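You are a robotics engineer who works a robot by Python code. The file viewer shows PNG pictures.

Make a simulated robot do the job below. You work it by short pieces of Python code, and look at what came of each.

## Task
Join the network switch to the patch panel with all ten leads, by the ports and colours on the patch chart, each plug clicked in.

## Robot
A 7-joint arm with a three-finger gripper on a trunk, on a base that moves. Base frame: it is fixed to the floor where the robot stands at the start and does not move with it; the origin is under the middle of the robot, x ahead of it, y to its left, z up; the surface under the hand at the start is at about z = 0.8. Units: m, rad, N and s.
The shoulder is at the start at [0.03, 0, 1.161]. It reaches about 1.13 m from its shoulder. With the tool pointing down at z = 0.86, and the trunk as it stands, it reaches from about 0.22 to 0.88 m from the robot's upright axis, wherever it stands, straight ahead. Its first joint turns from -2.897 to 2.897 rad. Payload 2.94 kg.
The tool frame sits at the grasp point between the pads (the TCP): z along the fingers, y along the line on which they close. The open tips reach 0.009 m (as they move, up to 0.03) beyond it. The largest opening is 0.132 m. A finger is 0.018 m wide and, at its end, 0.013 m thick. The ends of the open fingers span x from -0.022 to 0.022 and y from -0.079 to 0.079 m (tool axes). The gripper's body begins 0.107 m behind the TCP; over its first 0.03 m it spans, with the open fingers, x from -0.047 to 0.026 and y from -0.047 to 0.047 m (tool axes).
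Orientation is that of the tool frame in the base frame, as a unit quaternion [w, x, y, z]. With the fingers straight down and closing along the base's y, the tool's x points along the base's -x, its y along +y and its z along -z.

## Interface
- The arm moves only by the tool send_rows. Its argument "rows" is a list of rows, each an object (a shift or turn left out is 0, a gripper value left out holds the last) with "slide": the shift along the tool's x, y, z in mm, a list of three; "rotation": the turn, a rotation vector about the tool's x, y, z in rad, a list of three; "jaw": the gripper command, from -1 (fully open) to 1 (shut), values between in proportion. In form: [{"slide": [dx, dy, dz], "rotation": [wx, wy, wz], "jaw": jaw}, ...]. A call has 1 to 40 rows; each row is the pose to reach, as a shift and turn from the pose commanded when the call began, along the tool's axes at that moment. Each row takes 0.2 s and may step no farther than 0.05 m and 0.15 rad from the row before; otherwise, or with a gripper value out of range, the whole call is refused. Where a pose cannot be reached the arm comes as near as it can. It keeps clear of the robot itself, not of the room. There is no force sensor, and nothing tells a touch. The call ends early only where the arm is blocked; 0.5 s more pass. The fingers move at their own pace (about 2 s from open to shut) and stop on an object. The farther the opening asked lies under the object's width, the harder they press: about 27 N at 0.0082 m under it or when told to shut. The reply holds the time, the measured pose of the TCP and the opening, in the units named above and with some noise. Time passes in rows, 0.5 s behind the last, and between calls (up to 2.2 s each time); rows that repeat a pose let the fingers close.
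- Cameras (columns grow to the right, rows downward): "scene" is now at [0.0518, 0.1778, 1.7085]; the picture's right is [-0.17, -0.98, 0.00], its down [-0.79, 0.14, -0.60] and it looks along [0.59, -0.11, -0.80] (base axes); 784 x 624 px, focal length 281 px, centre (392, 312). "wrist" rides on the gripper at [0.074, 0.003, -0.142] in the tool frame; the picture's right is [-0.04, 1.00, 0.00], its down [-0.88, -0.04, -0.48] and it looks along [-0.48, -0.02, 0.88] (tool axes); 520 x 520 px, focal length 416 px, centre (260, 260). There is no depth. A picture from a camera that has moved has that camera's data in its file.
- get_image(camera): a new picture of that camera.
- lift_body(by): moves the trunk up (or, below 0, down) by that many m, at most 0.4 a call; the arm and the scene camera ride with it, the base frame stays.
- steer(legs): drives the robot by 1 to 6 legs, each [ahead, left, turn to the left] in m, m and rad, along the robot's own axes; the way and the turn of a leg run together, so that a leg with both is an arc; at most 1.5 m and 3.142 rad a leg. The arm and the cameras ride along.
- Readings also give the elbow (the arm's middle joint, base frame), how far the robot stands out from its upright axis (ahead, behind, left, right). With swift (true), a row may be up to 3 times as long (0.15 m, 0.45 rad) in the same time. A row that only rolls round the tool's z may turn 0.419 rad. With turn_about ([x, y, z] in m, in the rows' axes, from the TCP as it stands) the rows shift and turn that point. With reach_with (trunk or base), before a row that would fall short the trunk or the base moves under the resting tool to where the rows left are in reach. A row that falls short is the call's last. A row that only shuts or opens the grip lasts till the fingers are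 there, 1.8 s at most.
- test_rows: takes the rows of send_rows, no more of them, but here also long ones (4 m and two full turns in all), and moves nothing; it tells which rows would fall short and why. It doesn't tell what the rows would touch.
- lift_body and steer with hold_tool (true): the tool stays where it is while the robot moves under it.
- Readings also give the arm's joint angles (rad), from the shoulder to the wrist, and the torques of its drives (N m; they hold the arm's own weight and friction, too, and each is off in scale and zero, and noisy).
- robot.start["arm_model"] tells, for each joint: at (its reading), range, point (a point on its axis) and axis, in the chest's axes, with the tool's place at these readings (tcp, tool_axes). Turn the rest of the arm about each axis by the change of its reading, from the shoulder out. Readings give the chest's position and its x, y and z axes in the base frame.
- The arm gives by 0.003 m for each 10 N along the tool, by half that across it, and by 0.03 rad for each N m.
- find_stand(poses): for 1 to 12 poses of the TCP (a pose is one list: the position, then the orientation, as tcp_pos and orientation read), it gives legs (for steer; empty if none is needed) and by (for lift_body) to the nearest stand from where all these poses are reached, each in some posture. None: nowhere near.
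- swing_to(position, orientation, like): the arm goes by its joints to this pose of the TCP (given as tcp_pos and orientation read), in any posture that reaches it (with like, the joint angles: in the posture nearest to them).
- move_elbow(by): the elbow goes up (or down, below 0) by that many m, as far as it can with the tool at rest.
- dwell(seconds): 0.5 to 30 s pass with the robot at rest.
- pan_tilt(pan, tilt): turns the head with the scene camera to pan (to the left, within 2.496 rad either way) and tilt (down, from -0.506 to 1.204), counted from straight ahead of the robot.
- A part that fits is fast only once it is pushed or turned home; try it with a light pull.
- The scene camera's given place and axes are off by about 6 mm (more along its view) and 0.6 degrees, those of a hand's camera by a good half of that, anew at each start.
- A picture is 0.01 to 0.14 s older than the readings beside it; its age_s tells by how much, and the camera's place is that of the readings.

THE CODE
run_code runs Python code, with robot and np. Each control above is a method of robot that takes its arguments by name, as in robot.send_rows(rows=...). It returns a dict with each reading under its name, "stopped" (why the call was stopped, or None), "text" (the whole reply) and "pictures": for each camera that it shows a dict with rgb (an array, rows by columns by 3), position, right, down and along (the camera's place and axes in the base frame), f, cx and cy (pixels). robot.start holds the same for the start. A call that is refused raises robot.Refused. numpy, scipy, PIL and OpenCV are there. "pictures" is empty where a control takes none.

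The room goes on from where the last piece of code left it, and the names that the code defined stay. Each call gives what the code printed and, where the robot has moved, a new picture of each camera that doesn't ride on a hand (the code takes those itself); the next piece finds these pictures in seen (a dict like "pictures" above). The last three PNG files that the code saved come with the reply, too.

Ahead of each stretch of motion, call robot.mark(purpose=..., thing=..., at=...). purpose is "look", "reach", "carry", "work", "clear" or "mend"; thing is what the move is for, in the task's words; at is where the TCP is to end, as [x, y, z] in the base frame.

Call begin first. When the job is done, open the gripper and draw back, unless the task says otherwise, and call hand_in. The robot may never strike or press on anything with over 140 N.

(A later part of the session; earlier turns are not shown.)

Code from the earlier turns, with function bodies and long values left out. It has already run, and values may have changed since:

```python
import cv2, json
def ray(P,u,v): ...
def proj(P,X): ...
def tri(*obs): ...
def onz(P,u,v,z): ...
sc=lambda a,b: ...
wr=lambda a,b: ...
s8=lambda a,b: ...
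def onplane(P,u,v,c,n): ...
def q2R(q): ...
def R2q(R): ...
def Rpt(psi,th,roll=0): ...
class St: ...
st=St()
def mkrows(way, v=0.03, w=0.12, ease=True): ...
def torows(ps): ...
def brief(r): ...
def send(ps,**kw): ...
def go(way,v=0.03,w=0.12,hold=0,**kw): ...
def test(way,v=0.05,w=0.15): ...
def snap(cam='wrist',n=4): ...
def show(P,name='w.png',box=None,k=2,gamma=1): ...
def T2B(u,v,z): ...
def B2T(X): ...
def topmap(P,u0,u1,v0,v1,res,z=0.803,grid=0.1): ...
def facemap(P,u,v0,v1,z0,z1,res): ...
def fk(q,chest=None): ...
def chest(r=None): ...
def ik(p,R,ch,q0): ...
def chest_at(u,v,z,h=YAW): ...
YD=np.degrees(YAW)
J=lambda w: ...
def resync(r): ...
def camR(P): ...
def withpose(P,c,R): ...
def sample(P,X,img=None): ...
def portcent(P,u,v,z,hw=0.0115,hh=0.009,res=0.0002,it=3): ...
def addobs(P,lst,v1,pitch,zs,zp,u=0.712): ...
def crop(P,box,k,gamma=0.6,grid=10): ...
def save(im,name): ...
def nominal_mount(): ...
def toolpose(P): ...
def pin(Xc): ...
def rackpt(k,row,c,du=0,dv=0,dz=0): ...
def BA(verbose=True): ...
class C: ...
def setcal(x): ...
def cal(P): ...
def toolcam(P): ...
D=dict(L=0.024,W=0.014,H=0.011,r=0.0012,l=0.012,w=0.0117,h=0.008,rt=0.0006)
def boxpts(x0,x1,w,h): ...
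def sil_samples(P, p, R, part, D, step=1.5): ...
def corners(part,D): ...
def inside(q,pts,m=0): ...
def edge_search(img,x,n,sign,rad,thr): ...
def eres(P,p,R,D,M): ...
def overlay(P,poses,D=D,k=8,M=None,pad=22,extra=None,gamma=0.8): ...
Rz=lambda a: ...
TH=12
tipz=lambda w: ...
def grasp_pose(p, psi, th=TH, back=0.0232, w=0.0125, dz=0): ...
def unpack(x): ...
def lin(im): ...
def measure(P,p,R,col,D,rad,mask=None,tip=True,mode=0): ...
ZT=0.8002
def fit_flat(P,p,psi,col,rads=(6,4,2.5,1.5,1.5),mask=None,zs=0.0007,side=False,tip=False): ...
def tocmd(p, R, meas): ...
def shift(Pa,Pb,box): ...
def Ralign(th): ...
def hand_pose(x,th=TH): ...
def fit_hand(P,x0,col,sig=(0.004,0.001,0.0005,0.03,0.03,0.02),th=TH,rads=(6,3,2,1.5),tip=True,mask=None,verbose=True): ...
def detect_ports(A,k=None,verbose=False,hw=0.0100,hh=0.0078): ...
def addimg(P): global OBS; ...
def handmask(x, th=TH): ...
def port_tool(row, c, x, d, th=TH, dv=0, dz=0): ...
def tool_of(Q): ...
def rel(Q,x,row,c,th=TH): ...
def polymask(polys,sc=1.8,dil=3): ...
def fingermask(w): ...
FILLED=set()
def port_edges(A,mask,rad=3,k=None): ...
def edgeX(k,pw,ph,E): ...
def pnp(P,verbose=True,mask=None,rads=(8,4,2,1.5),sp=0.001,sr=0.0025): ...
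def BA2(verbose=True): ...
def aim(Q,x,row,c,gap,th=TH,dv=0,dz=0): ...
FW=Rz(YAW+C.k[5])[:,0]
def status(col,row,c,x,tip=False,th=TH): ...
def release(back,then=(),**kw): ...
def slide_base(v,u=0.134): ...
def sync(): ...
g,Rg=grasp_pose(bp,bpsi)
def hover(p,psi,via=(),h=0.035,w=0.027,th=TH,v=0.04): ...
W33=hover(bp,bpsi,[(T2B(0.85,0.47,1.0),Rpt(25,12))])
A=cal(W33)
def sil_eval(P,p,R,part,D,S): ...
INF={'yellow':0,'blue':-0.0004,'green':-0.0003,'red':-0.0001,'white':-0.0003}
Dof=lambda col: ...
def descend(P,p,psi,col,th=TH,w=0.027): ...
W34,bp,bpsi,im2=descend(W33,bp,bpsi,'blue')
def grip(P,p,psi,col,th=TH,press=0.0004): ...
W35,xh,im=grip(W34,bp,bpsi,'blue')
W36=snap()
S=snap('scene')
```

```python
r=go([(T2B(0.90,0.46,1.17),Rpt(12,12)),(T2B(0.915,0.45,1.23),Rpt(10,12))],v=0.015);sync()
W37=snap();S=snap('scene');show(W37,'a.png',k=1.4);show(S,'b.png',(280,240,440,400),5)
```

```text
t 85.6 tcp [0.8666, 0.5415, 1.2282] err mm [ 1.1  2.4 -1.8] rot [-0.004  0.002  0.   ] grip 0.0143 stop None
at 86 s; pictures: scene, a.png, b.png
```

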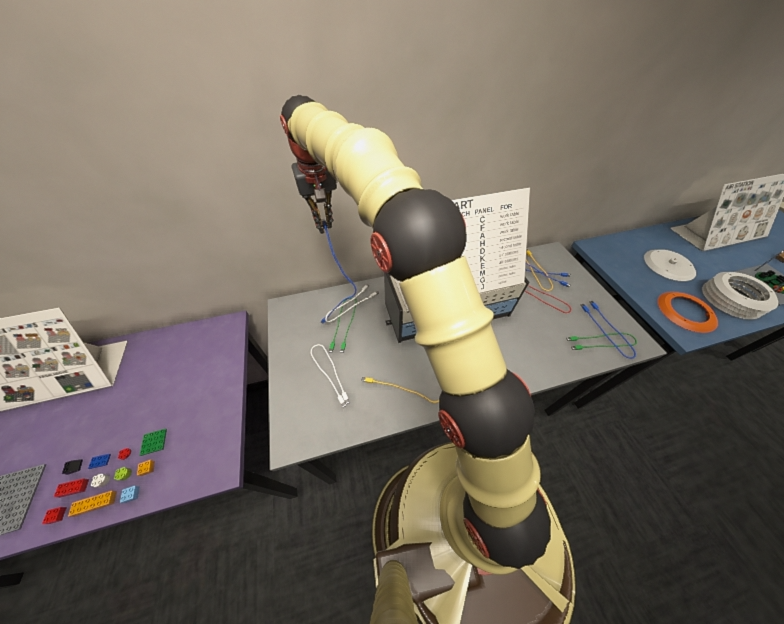

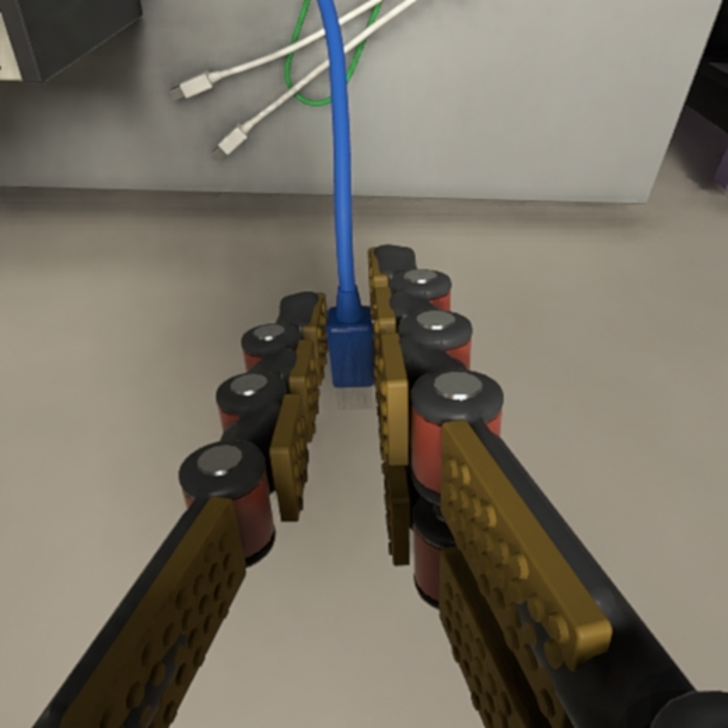

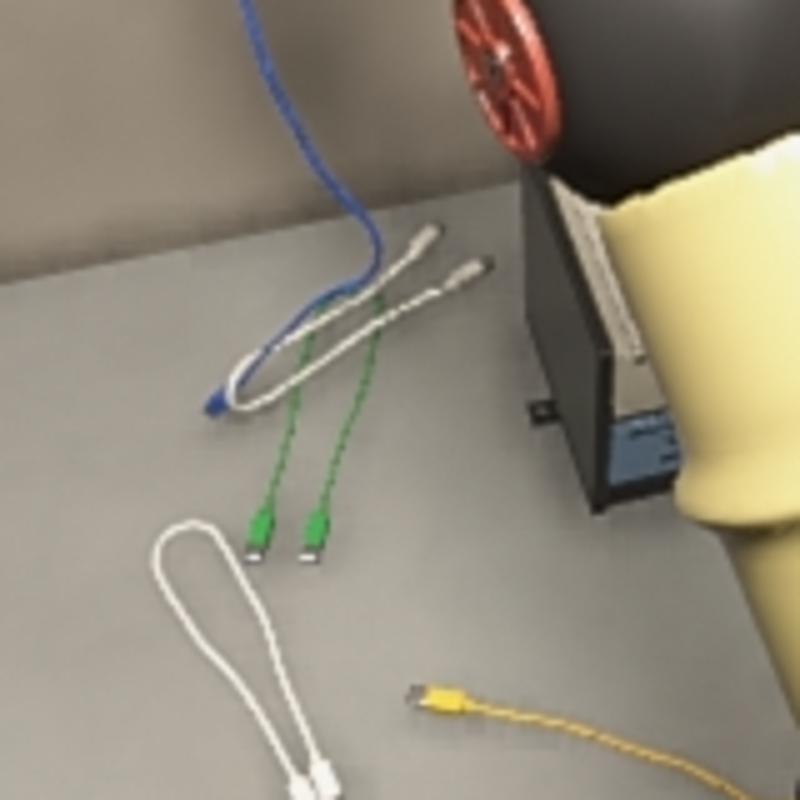

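```python
r=go([(T2B(0.93,0.425,1.26),Rpt(8,12)),(T2B(0.93,0.42,1.31),Rpt(YD,12))],v=0.012);sync()
W38=snap();S=snap('scene');show(W38,'a.png',k=1.2);show(S,'b.png',(280,220,440,380),5)
```

```text
t 87.6 tcp [0.8834, 0.5095, 1.3101] err mm [-0.  -1.2  0.1] rot [ 0.004  0.003 -0.003] grip 0.0143 stop None
at 88 s; pictures: scene, a.png, b.png
```

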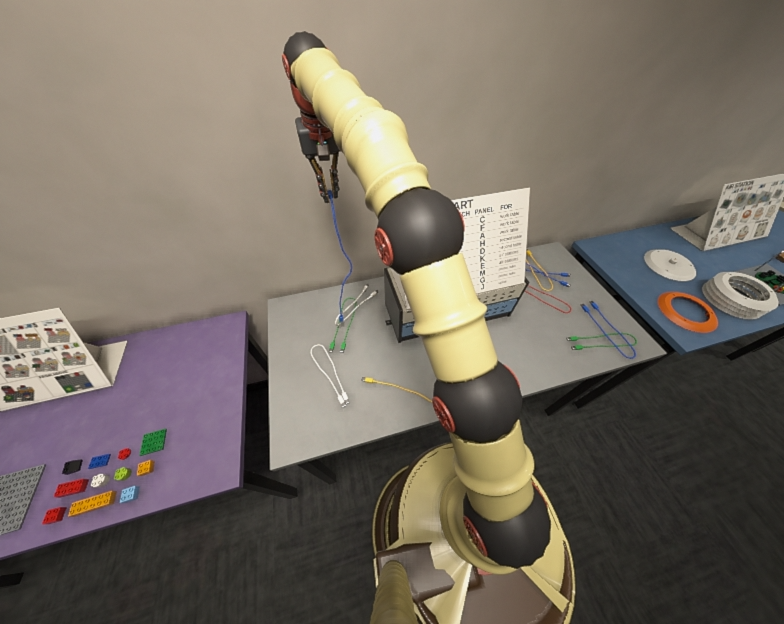

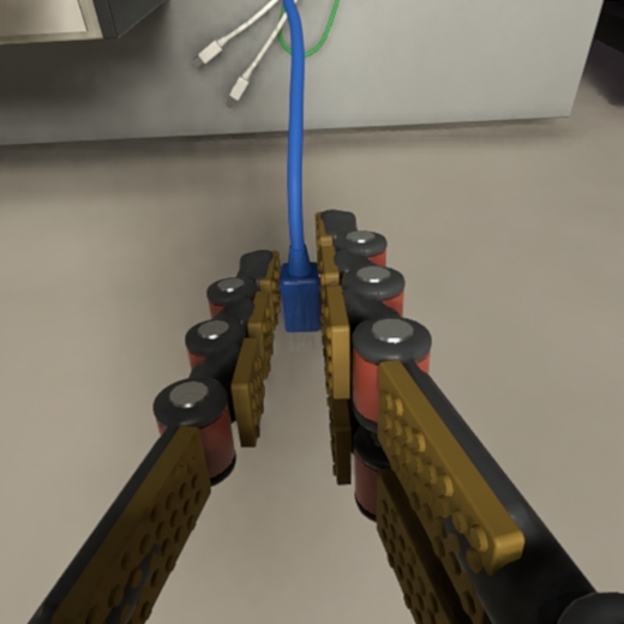

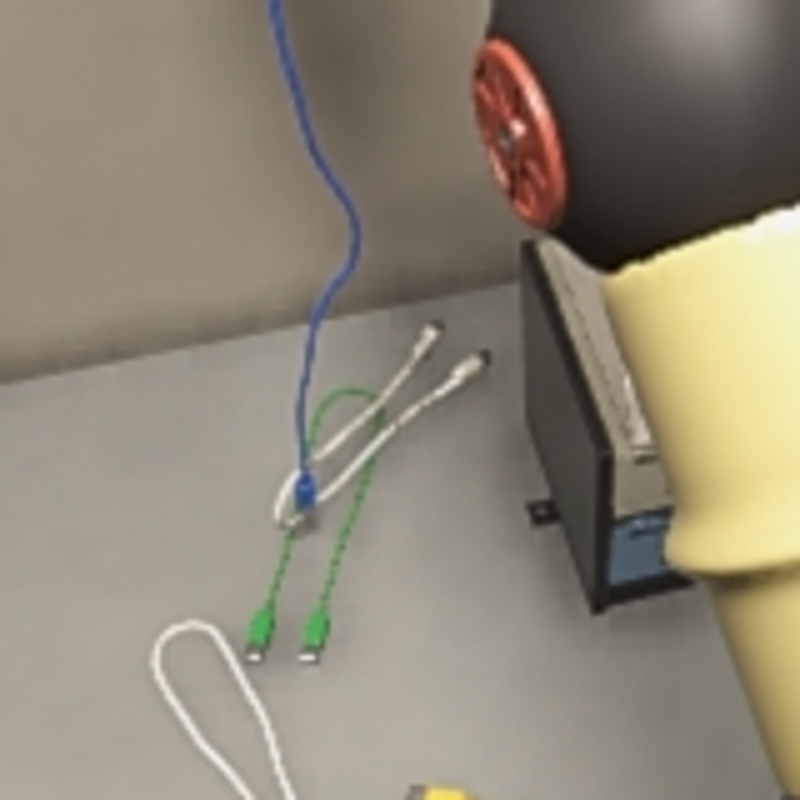

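```python
for z in(0.81,0.87,0.9): print(B2T(onz(S,280+305/5,220+492/5,z)).round(3))
r=go([(T2B(0.83,0.40,1.31),None)],v=0.016);sync()
S=snap('scene');show(S,'b.png',(280,260,440,420),5)
```

```text
[0.874 0.468 0.81 ]
[0.83  0.467 0.87 ]
[0.808 0.466 0.9  ]
t 90.3 tcp [0.7837, 0.4799, 1.3088] err mm [-2.2 -1.  -1.2] rot [ 0.    -0.004 -0.   ] grip 0.0143 stop None
at 90 s; pictures: scene, b.png
```

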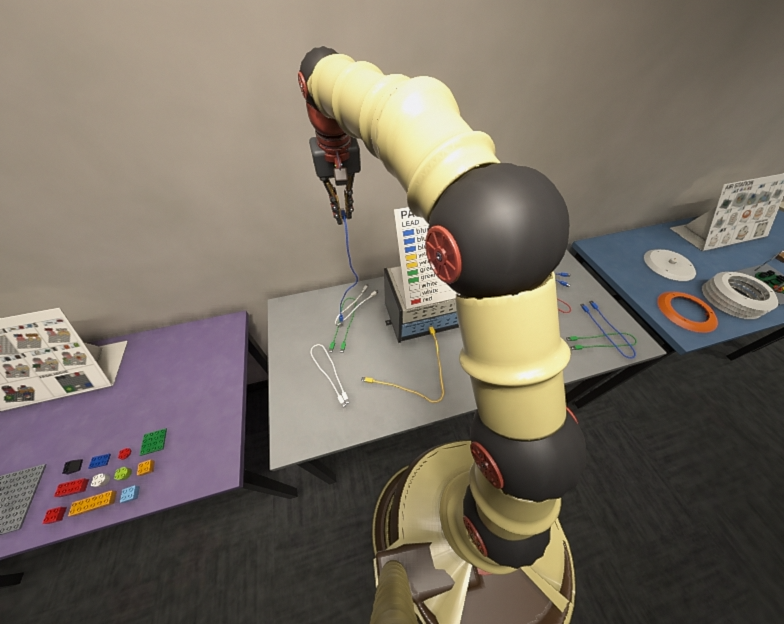

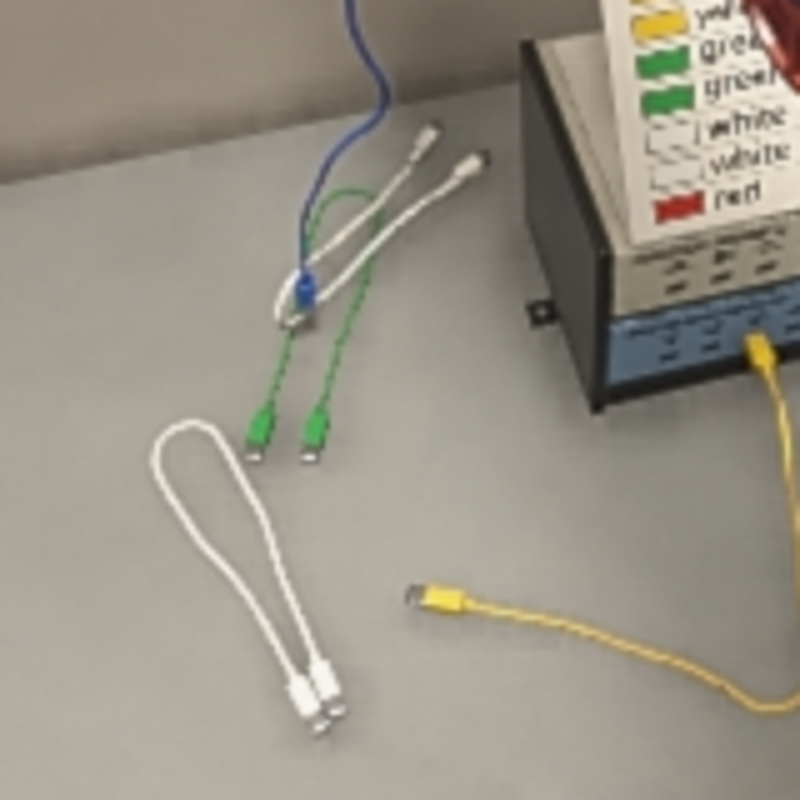

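```python
S=snap('scene',16);save(crop(S,(322,278,386,342),14,0.9,0),'b.png')
print(st.r['joint angles'],st.r['joint torques'])
for z in(0.806,0.83,0.86): print([B2T(onz(S,a,b,z)).round(3) for a,b in((365.5,287),(374,293),(336,323))])
```

```text
[-0.297, 0.314, 0.129, 1.19, -0.038, 1.297, 0.208] [-0.59, -26.43, -21.16, -14.97, -0.11, -0.55, 0.18]
[array([1.013, 0.339, 0.806]), array([0.971, 0.312, 0.806]), array([0.861, 0.49 , 0.806])]
[array([0.992, 0.342, 0.83 ]), array([0.95 , 0.315, 0.83 ]), array([0.843, 0.489, 0.83 ])]
[array([0.965, 0.345, 0.86 ]), array([0.925, 0.32 , 0.86 ]), array([0.821, 0.488, 0.86 ])]
at 90 s; pictures: b.png
```

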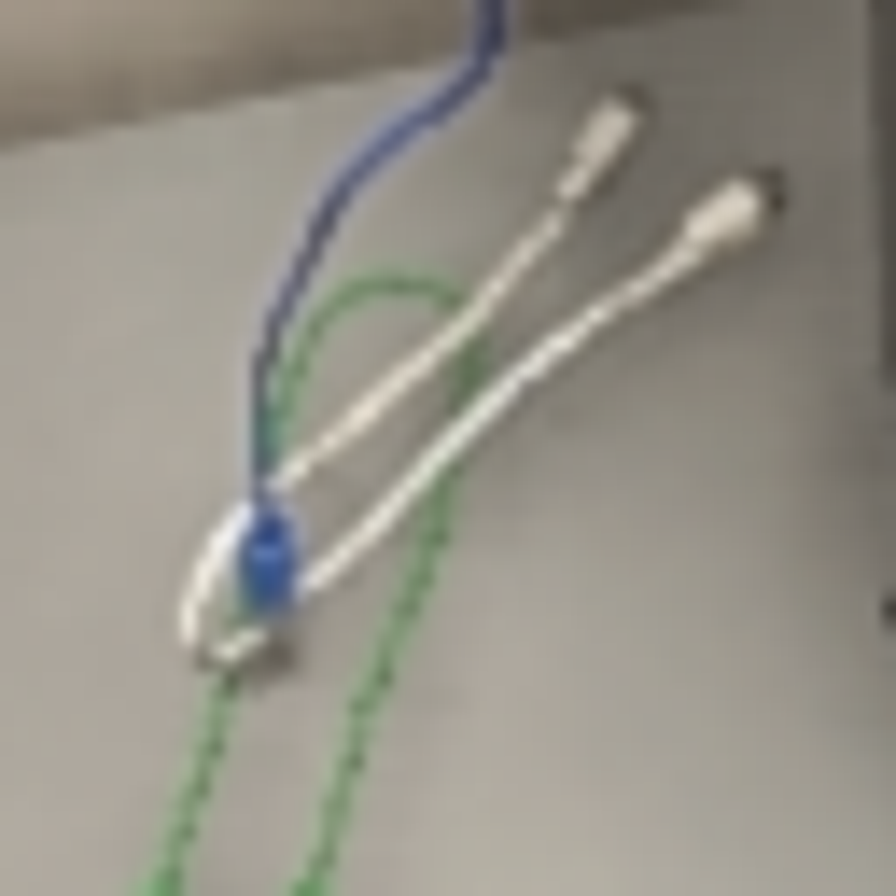

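```python
r=go([(T2B(0.90,0.385,1.355),None)],v=0.016);sync()
S=snap('scene',8);show(S,'b.png',(280,240,440,400),5)
```

```text
t 92.2 tcp [0.8581, 0.4721, 1.3537] err mm [ 1.  -0.8 -1.3] rot [-0.002 -0.    -0.   ] grip 0.0143 stop None
at 93 s; pictures: scene, b.png
```

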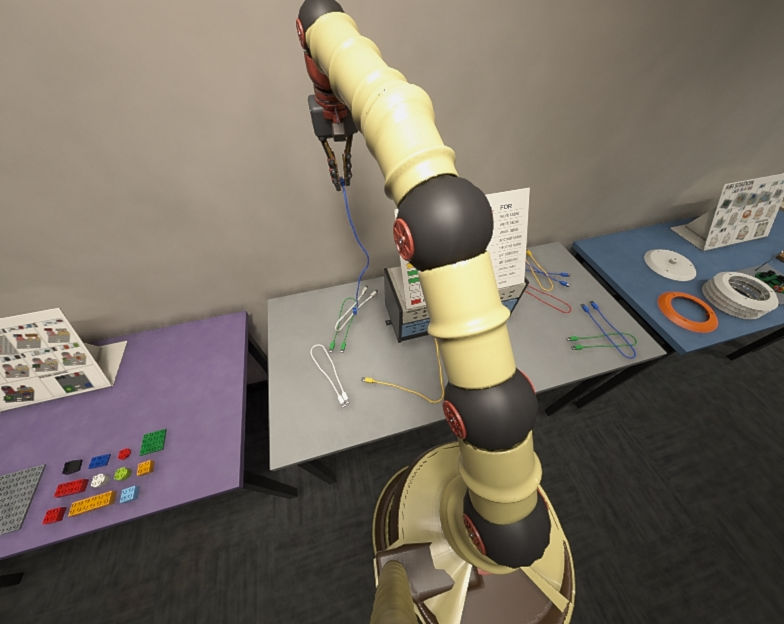

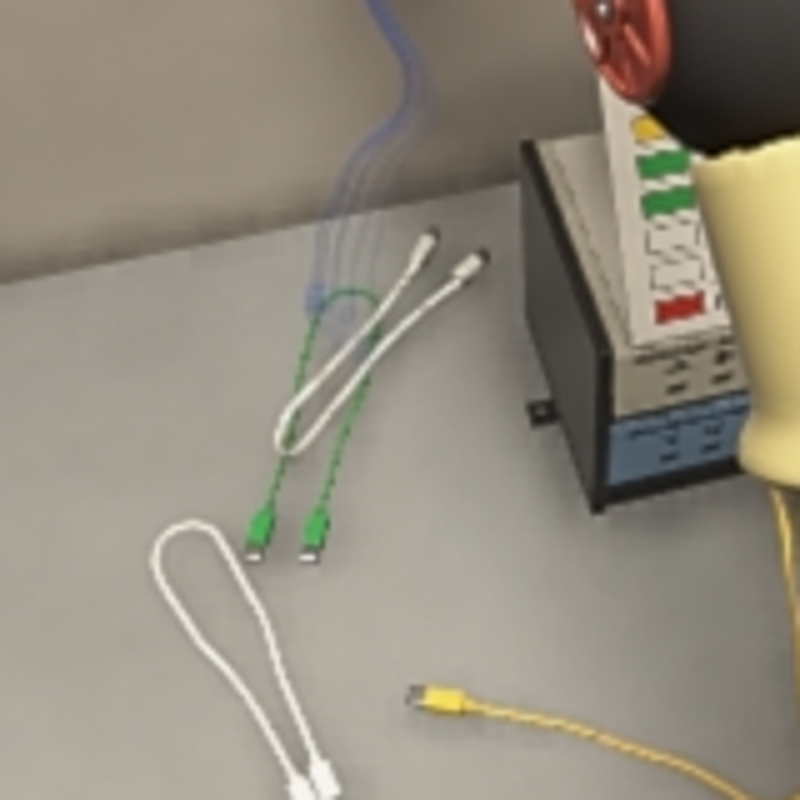

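```python
r=go([(T2B(0.80,0.385,1.32),None),(T2B(0.735,0.385,1.28),None,None,0.012)],v=0.018);sync()
S=snap('scene',1);show(S,'a.png',(280,260,460,440),4)
b=S['rgb'].astype(int)
W39=snap(n=1)
for z in(0.81,0.85): print(B2T(onz(S,352,365,z)).round(3))
```

```text
t 98.0 tcp [0.6929, 0.4568, 1.2815] err mm [0.  0.3 1.5] rot [ 0.  0. -0.] grip 0.0143 stop None
[0.665 0.463 0.81 ]
[0.644 0.463 0.85 ]
at 98 s; pictures: scene, a.png
```

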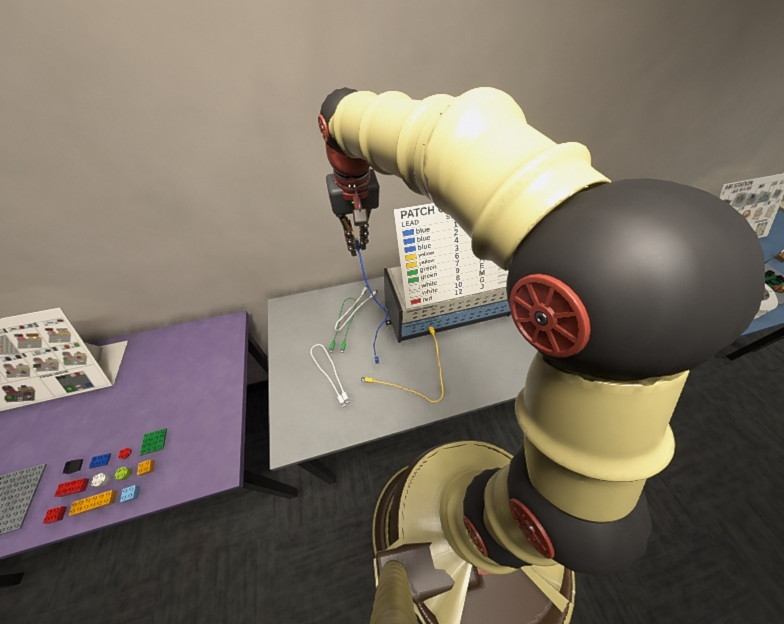

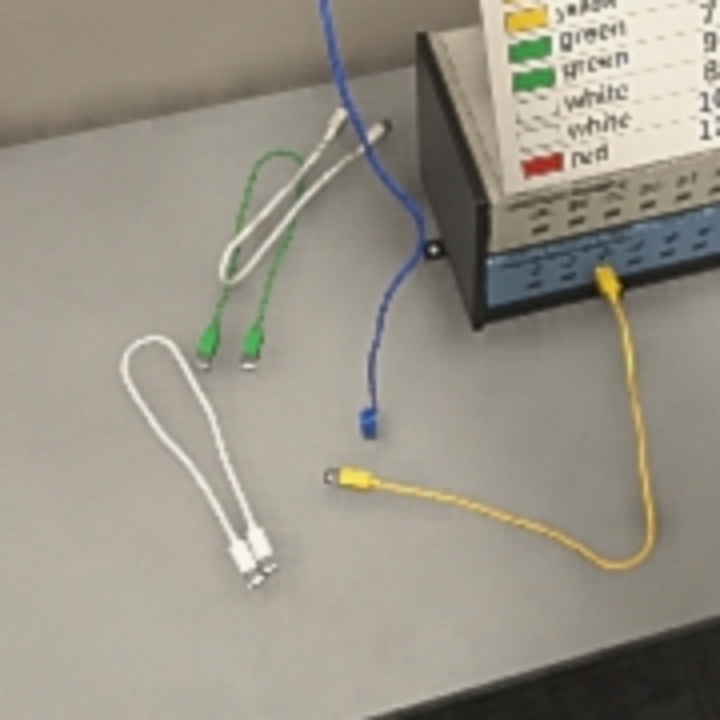

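```python
def preinsert(row,c,x,via=(),gap=0.012,v=0.024,th=TH,dz=0.001):
    p,R=port_tool(row,c,x,D['l']+gap,th,dz=dz)
    way=[(a[0],R if a[1] is None else a[1],None)+tuple(a[2:]) for a in via]+[(p+T2B(-0.006,0,0.045),R),(p+T2B(-0.002,0,0.012),R,None,0.014),(p,R,None,0.007)]
    r=go(way,v=v);sync();return r
xh[4]=0
p,R=port_tool(0,2,xh,0.03)
r=go([(T2B(0.765,0.44,1.27),R,None,0.012),(T2B(0.765,0.44,1.21),R,None,0.015),(T2B(0.71,0.38,1.13),R),(T2B(0.655,0.28,1.02),R),(T2B(0.645,0.205,0.965),R)],v=0.024);sync()
S=snap('scene',1);show(S,'b.png',(290,270,490,430),4)
W40=snap();show(W40,'a.png',k=1.4)
```

```text
t 105.2 tcp [0.6205, 0.2717, 0.9651] err mm [-0.8  3.3  0.1] rot [0.003 0.001 0.003] grip 0.0143 stop None
at 105 s; pictures: scene, b.png, a.png
```

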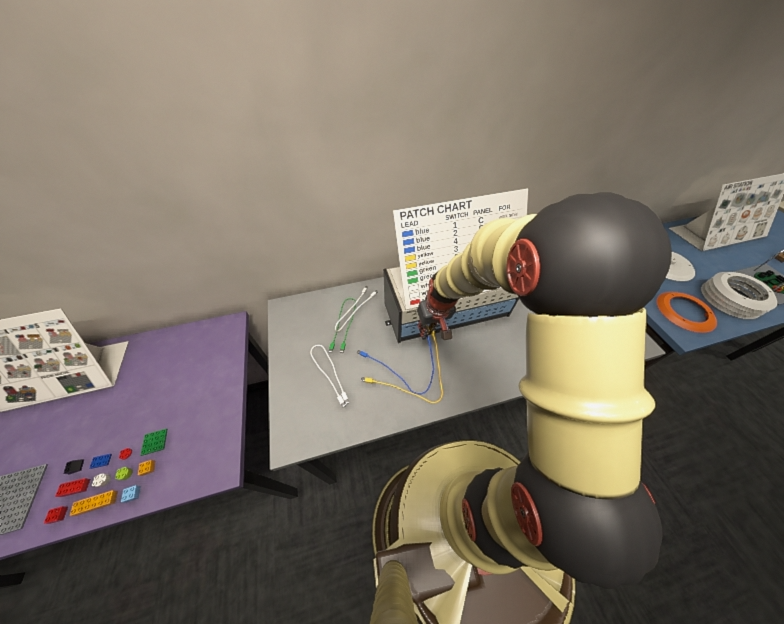

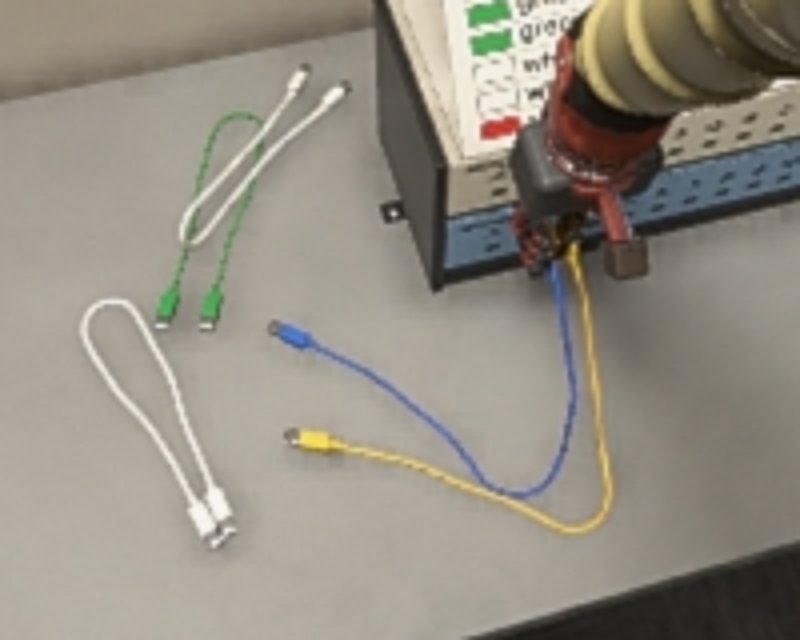

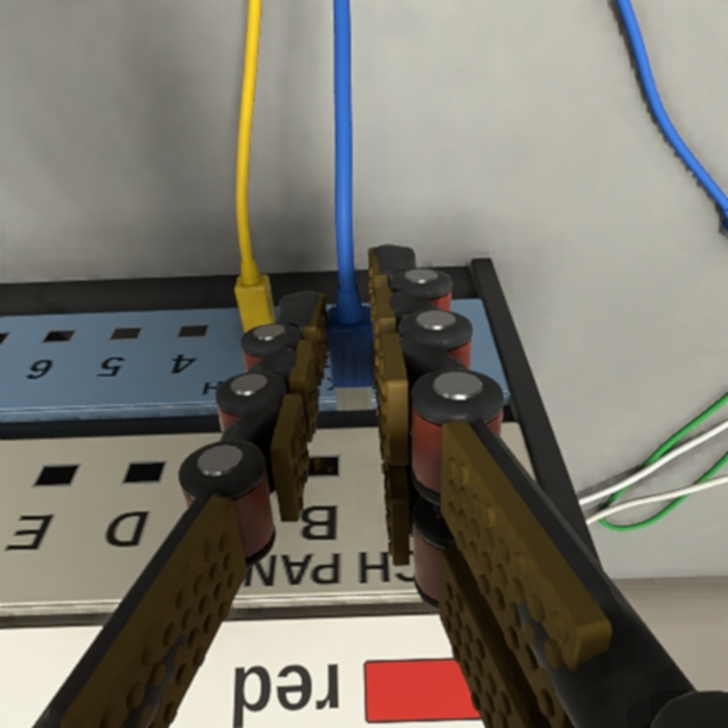

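```python
SIG=(0.004,0.001,0.0002,0.03,0.02,0.01)
def look(col,row,c,x,th=TH,tip=True,rads=(3,2,1.5)):
    P=snap();Q,o=pnp(P)
    xa,ia=fit_hand(P,x,col,mask=handmask(x,th),sig=SIG,rads=rads,tip=tip,th=th);e,ang=rel(Q,xa,row,c,th)
    return P,Q,xa,e,ia
def approach(Q,x,row,c,gap=0.005,th=TH,dz=0.0002):
    p,R=aim(Q,x,row,c,gap,th,dv=-0.0001,dz=dz);d=st.p-p
    way=[(p-FW*0.005+[0,0,0.035],R)] if d[2]>0.045 else []
    if d[2]>0.016: way+=[(p-FW*0.004+[0,0,0.010],R,None,0.014)]
    way+=[(p-FW*0.003,R,None,0.007),(p,R,None,0.003)]
    return go(way,v=0.02)
P,Q,xa,e,ia=look('blue',0,2,xh)
xb=xa.copy();xb[4]*=0.5
approach(Q,xb,0,2)
P,Q,xa,e,ib=look('blue',0,2,xh);C.t6=P['r']['joint torques'][5]
save(np.hstack([ia,ib]),'a.png')
```

```text
pnp [(0, 4), (0, 5), (0, 6), (0, 7), (1, 2), (1, 4), (1, 5)] n 158 / 158 corr [ 0.6  0.  -0.4  1.5  0.4 -0.1] rms 0.24
hand fit mm [ 28.87  -0.03 -26.64] yaw,pitch,roll deg [-0.5  0.8  0.1] rms 0.51 n 101
tip rel. port (in,left,up) mm [-25.77  13.73  79.49] yaw,pitch,roll [0.1 0.9 0.3]
t 106.9 tcp [0.6445, 0.2591, 0.8843] err mm [ 2.2 -1.  -1.1] rot [ 0.004 -0.001 -0.004] grip 0.0143 stop None
pnp [(0, 2), (0, 4), (0, 5), (0, 6), (1, 2), (1, 3), (1, 4)] n 124 / 124 corr [ 0.2  0.6 -0.1  1.3 -0.6 -0.4] rms 0.34
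hand fit mm [ 29.09  -0.27 -26.65] yaw,pitch,roll deg [-0.7  1.3  0.2] rms 0.38 n 107
tip rel. port (in,left,up) mm [-3.86 -0.93 -0.89] yaw,pitch,roll [-0.5  0.8  0.2]
at 107 s; pictures: scene, a.png
```

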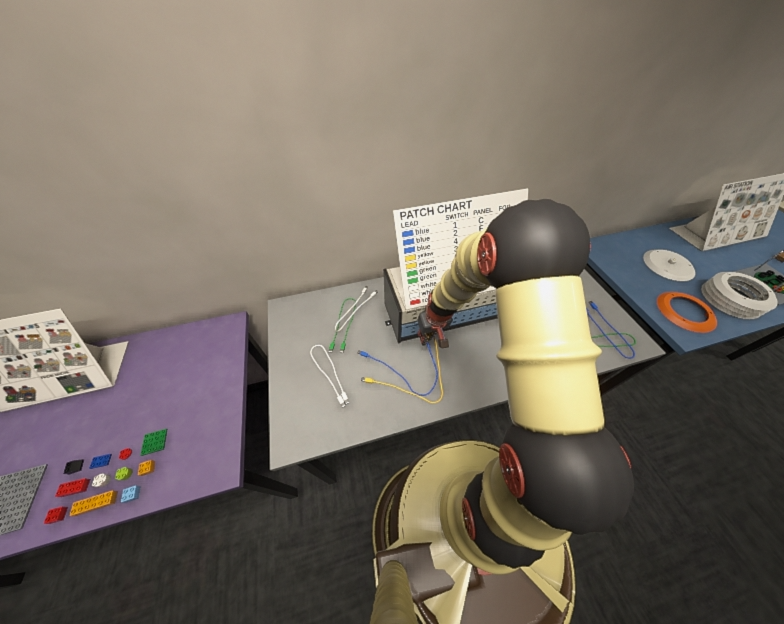

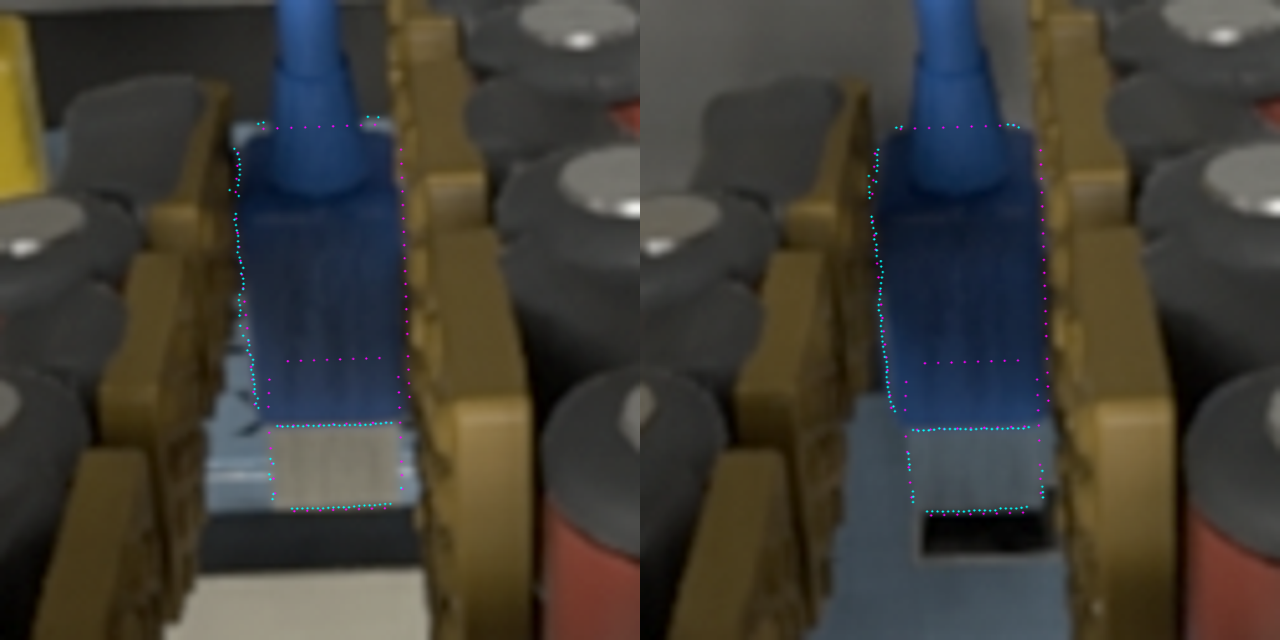

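```python
SIG=(0.004,0.001,0.0002,0.03,0.008,0.01)
def enter(Q,x,col,row,c,th=TH,dz=0.0002,dv=-0.0001,depth=0.0032):
    pm,Rm=tool_of(Q);ph,Rh=hand_pose(x,th);tipc=pm+Rm@(ph+Rh@[D['l'],0,0])
    d=rackpt(C.k,row,c,0,dv,dz)-tipc;gap=d@FW;lat=d-FW*gap;p0=st.p+lat
    ps=[(p0+FW*max(0,gap-0.002),st.R,1.0),(p0+FW*max(0,gap-0.0005),st.R,1.0),(p0+FW*(gap+depth/2),st.R,1.0),(p0+FW*(gap+depth),st.R,1.0)]
    send(ps);return status(col,row,c,x,th=th)
def home(e,x,col,row,c,th=TH,over=0.0048,pull=0.0035):
    r=go([(st.p+FW*(0.0113-e[0]+over-0.0008),None)],v=0.003)
    P,Q,xa,e1,ia=status(col,row,c,x,th=th)
    if e1[0]<0.0102: print('NOT HOME');return False,ia
    r=go([(st.p-FW*(over+pull),None)],v=0.004)
    P,Q,xa,e2,ib=status(col,row,c,x,th=th);f=-(P['r']['joint torques'][5]-C.t6)/0.29
    ok=abs(e2[0]-e1[0])<0.0004 and f<-2.5;print('HELD' if ok else 'CHECK');return ok,np.hstack([ia,ib])
robot.mark(purpose='work',thing='blue lead into switch port 2',at=port_tool(0,2,xh,0)[0].tolist())
xa,_=fit_hand(P,xh,'blue',mask=handmask(xh),sig=SIG,rads=(2,1.5));rel(Q,xa,0,2)
P,Q,xa,e,ia=enter(Q,xa,'blue',0,2)
if e[0]>0.0016:
    ok,ib=home(e,xh,'blue',0,2);ia=np.hstack([ia,ib])
save(cv2.resize(ia,None,fx=0.6,fy=0.6),'a.png')
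```

```text
hand fit mm [ 29.23  -0.27 -26.65] yaw,pitch,roll deg [-0.6  0.2  0.2] rms 0.44 n 108
tip rel. port (in,left,up) mm [-3.72 -0.93 -0.67] yaw,pitch,roll [-0.4 -0.3  0.3]
t 108.0 tcp [0.6496, 0.2598, 0.8856] err mm [ 0.5 -1.8 -0.7] rot [ 0.004 -0.003 -0.004] grip 0.0143 stop None
hand fit mm [ 29.39  -0.32 -26.64] yaw,pitch,roll deg [-0.7  0.1  0.3] rms 0.37 n 77
tip rel. port (in,left,up) mm [ 2.57 -0.18  1.43] yaw,pitch,roll [-0.4 -0.5  0.3]
   torques [-0.23, -19.93, -19.31, -10.35, 0.15, -1.41, -0.04] push N ~ 2.7
t 109.3 tcp [0.6599, 0.2616, 0.8856] err mm [-1.8 -1.2 -0.7] rot [ 0.006  0.007 -0.006] grip 0.0143 stop None
hand fit mm [ 29.41  -0.53 -26.62] yaw,pitch,roll deg [-1.4 -0.2  0.1] rms 0.33 n 76
tip rel. port (in,left,up) mm [11.41 -0.47  1.21] yaw,pitch,roll [-1.2 -0.3  0.2]
   torques [0.7, -22.36, -22.74, -14.96, 0.21, -3.38, 0.21] push N ~ 9.5
t 110.3 tcp [0.6595, 0.2616, 0.8851] err mm [ 6.  -0.4 -1.2] rot [ 0.004 -0.01  -0.002] grip 0.0143 stop None
hand fit mm [ 29.33  -0.48 -26.62] yaw,pitch,roll deg [-1.  -0.2  0.2] rms 0.38 n 76
tip rel. port (in,left,up) mm [11.26 -0.28  1.35] yaw,pitch,roll [-0.7 -1.2  0.1]
   torques [1.68, -19.79, -15.88, -4.87, -0.01, 1.04, 0.06] push N ~ -5.8
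HELD
at 110 s; pictures: scene, a.png
```

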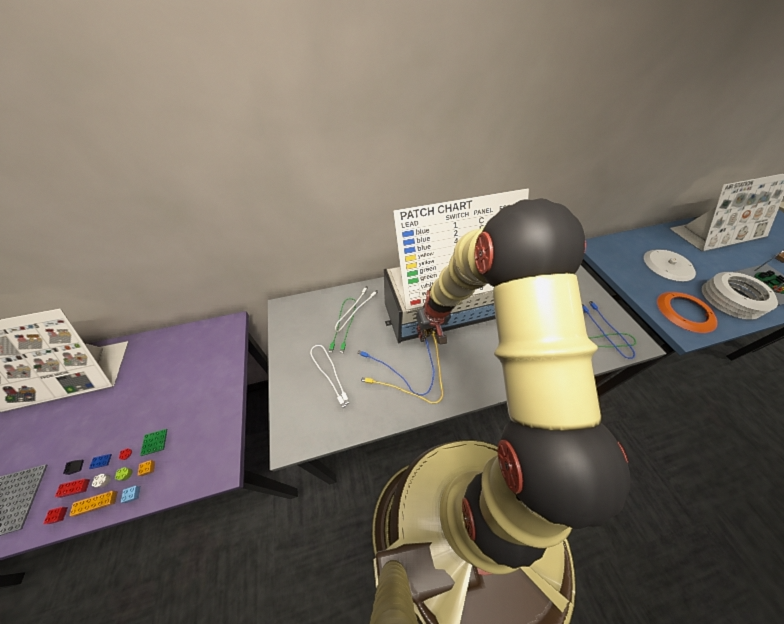

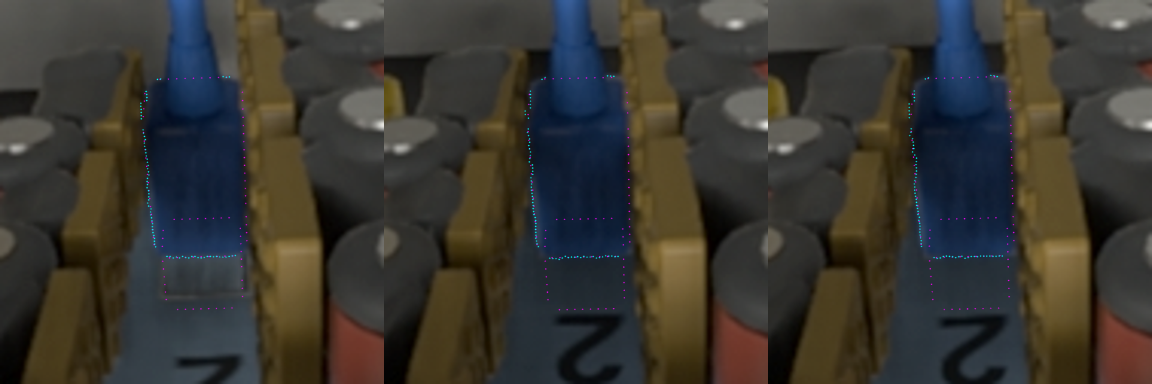

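```python
def letgo(row,c,name,then,back=0.0045,v=0.04):
    robot.mark(purpose='clear',thing=name,at=np.array(then[-1][0]).tolist())
    p=st.p+FW*back;R=st.R
    ps=[(p,R,1.0),(p,R,J(0.020)),(p,R,J(0.020)),(p,R,J(0.020)),(p,R,J(0.020))];send(ps);FILLED.add((row,c))
    r=go([(st.p+T2B(-0.003,0,0.022),None,None,0.012)]+list(then),v=v,w=0.14);sync();return r
r=letgo(0,2,'blue lead in switch port 2',[(T2B(0.64,0.19,0.97),None,J(0.027)),(T2B(0.60,0.14,1.02),Rpt(YD,12))])
W41=snap();show(W41,'a.png',k=1.2)
robot.mark(purpose='reach',thing='blue lead',at=T2B(0.65,-0.5,0.83).tolist())
r=slide_base(-0.30)
W42=snap();show(W42,'b.png',k=1.8)
```

```text
t 111.8 tcp [0.6608, 0.2608, 0.8854] err mm [ 2.8 -1.7 -0.9] rot [ 0.    -0.006 -0.005] grip 0.02 stop None
t 113.5 tcp [0.5828, 0.199, 1.0203] err mm [-0.2 -0.2  0.3] rot [ 0.002 -0.003 -0.001] grip 0.0267 stop None
tcp T [ 0.6022 -0.4432  1.0202] base [0.1613, -0.2873, -0.003] chest [0.1672, -0.2896, 1.1647] [0.506, 0.296, 0.276, 0.27] stop None
at 117 s; pictures: scene, a.png, b.png
```

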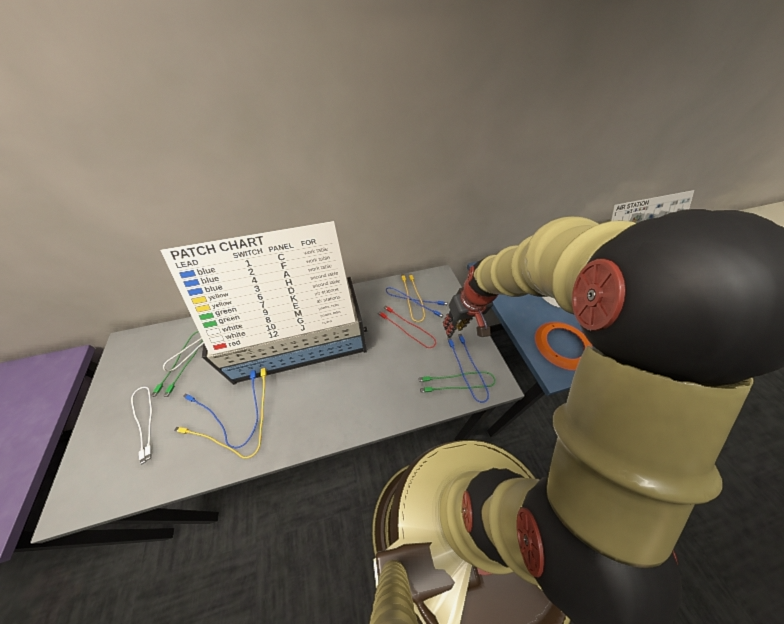

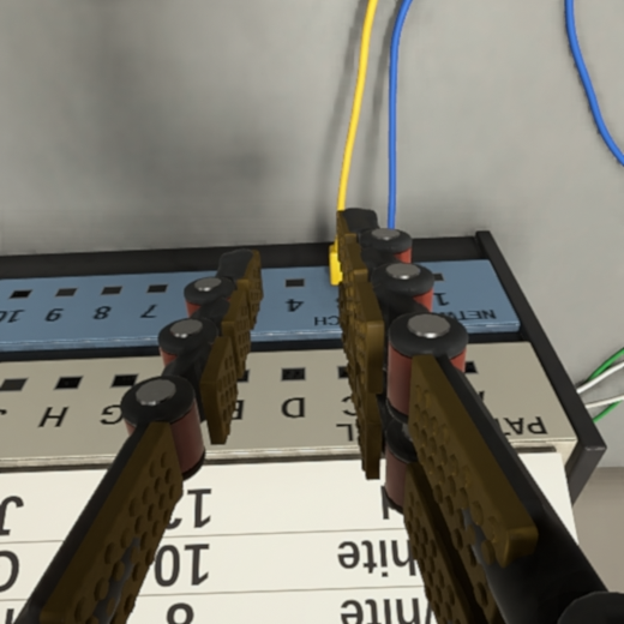

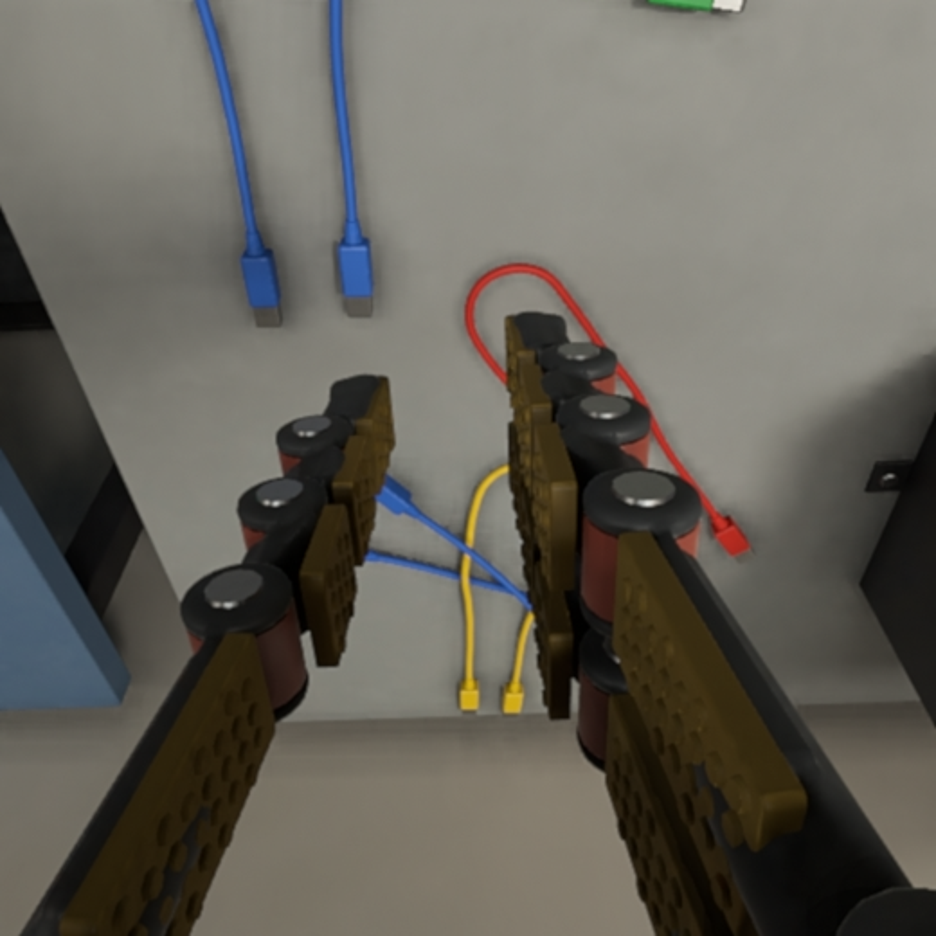

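```python
S=snap('scene',8);save(crop(S,(410,330,510,410),10,0.9,0),'b.png')
A=cal(W42);X=onz(A,357/1.8,296/1.8,0.8115)
bp,bpsi,im=fit_flat(A,X,YD,'blue',rads=(5,3,2,1.5),zs=0.0003,tip=True)
def pick(p,psi,col,via=(),th=TH,w=0.027,h=0.035):
    robot.mark(purpose='reach',thing=col+' lead',at=grasp_pose(p,psi,th)[0].tolist())
    P=hover(p,psi,via,th=th,w=w,h=h)
    p,psi,im=fit_flat(cal(P),p,psi,col,rads=(10,6,4,2.5,1.5,1.5),zs=0.0003,tip=True)
    return P,p,psi,np.hstack([im,cv2.resize(P['rgb'],(640,640))])
P,bp,bpsi,im=pick(bp,bpsi,'blue');save(im,'a.png')
```

```text
flat fit T [ 0.6713 -0.4923  0.806 ] psiT -2.6 rms 0.14 n 78
t 118.5 tcp [0.6878, -0.4236, 0.8675] err mm [-0.4  0.8  0.6] rot [-0.    -0.001  0.004] grip 0.0267 stop None
flat fit T [ 0.6701 -0.4921  0.806 ] psiT -3.2 rms 0.17 n 146
at 118 s; pictures: scene, b.png, a.png
```

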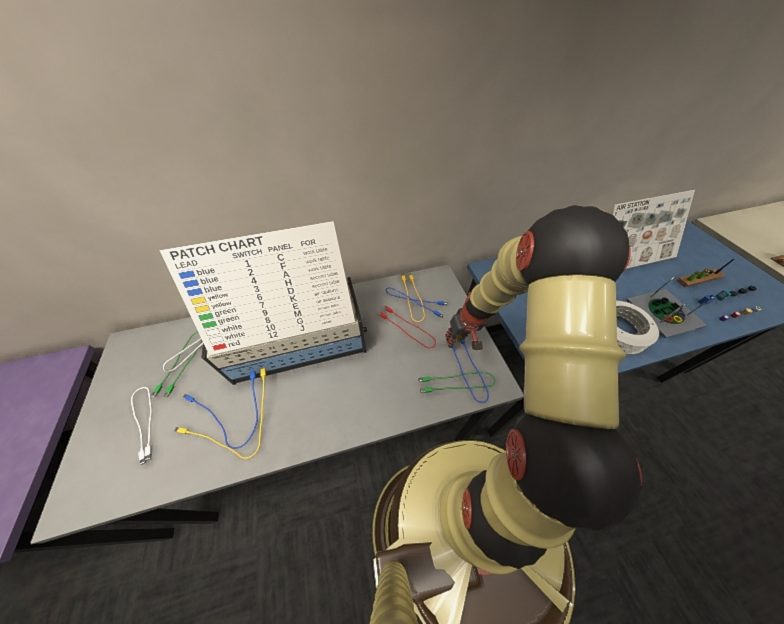

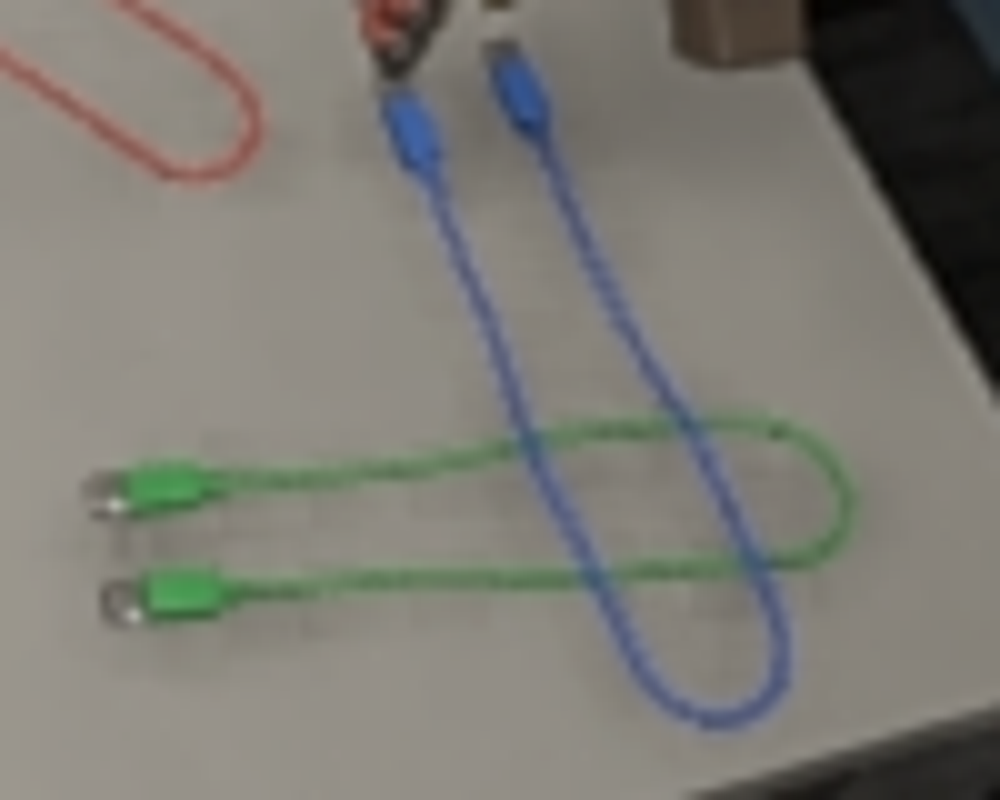

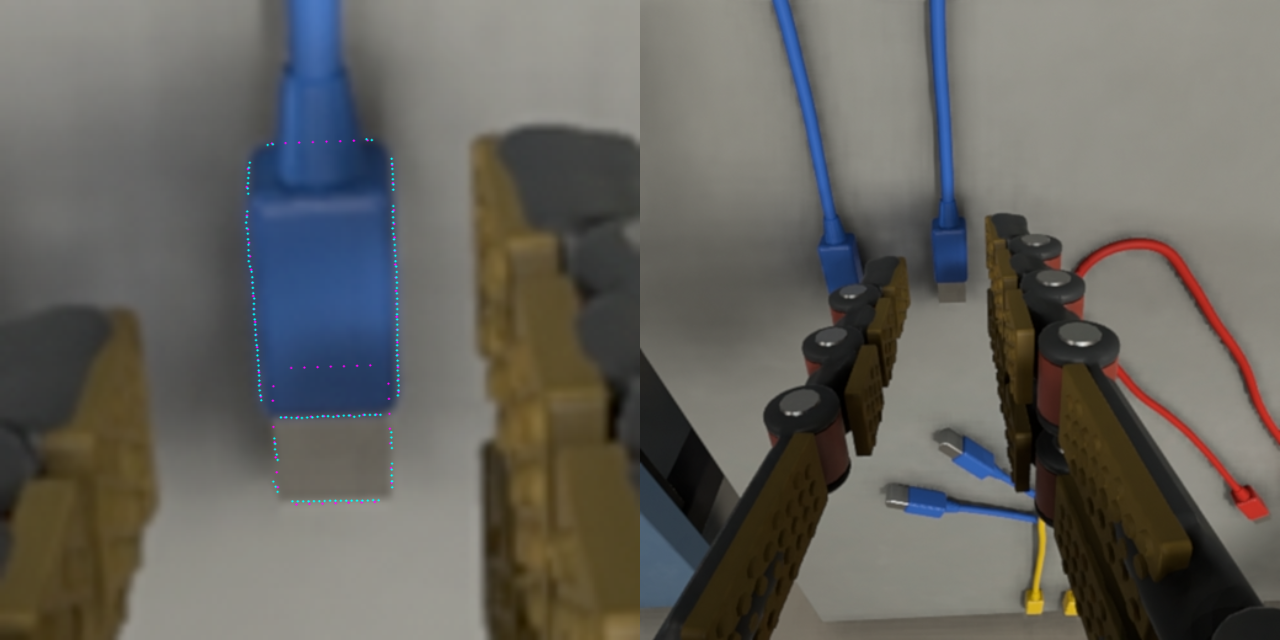

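```python
SIG=(0.004,0.001,0.0002,0.03,0.02,0.01)
P,bp,bpsi,im2=descend(P,bp,bpsi,'blue')
P,xh,im=grip(P,bp,bpsi,'blue')
robot.mark(purpose='carry',thing='blue lead',at=port_tool(0,4,xh,0.02)[0].tolist())
R0=port_tool(0,4,xh,0.03)[1]
r=go([(st.p+[0,0,0.025],None,None,0.012),(T2B(0.69,-0.49,1.0),R0),(T2B(0.73,-0.50,1.16),R0),(T2B(0.735,-0.49,1.27),R0,None,0.02),(T2B(0.72,-0.42,1.29),R0,None,0.016),(T2B(0.70,-0.18,1.28),R0,None,0.022),(T2B(0.70,-0.115,1.265),R0,None,0.012)],v=0.03);sync()
S=snap('scene',1);show(S,'b.png',(230,250,520,470),3.5);save(np.hstack([im2,im]),'a.png')
```

```text
t 119.7 tcp [0.6892, -0.4241, 0.8344] err mm [ 1.8 -1.1  0.1] rot [0.001 0.    0.005] grip 0.0267 stop None
flat fit T [ 0.6697 -0.4917  0.8061] psiT -2.9 rms 0.38 n 164
to go (fwd,left,up) mm [-1.2  0.1 -2.3] t6 -0.38 -0.44
t 121.6 tcp [0.6866, -0.424, 0.8319] err mm [ 0.4 -1.   0.2] rot [ 0.004  0.004 -0.002] grip 0.0141 stop None
h by readings -26.0 contact -26.53 t6 -0.63 t4 -7.03 -7.35
hand fit mm [ 30.2   -0.15 -26.52] yaw,pitch,roll deg [-0.4  0.1  0. ] rms 0.31 n 115
t 130.6 tcp [0.7094, -0.0476, 1.2626] err mm [ 1.4 -3.1 -2.4] rot [ 0.006  0.005 -0.004] grip 0.0141 stop None
at 131 s; pictures: scene, b.png, a.png
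```

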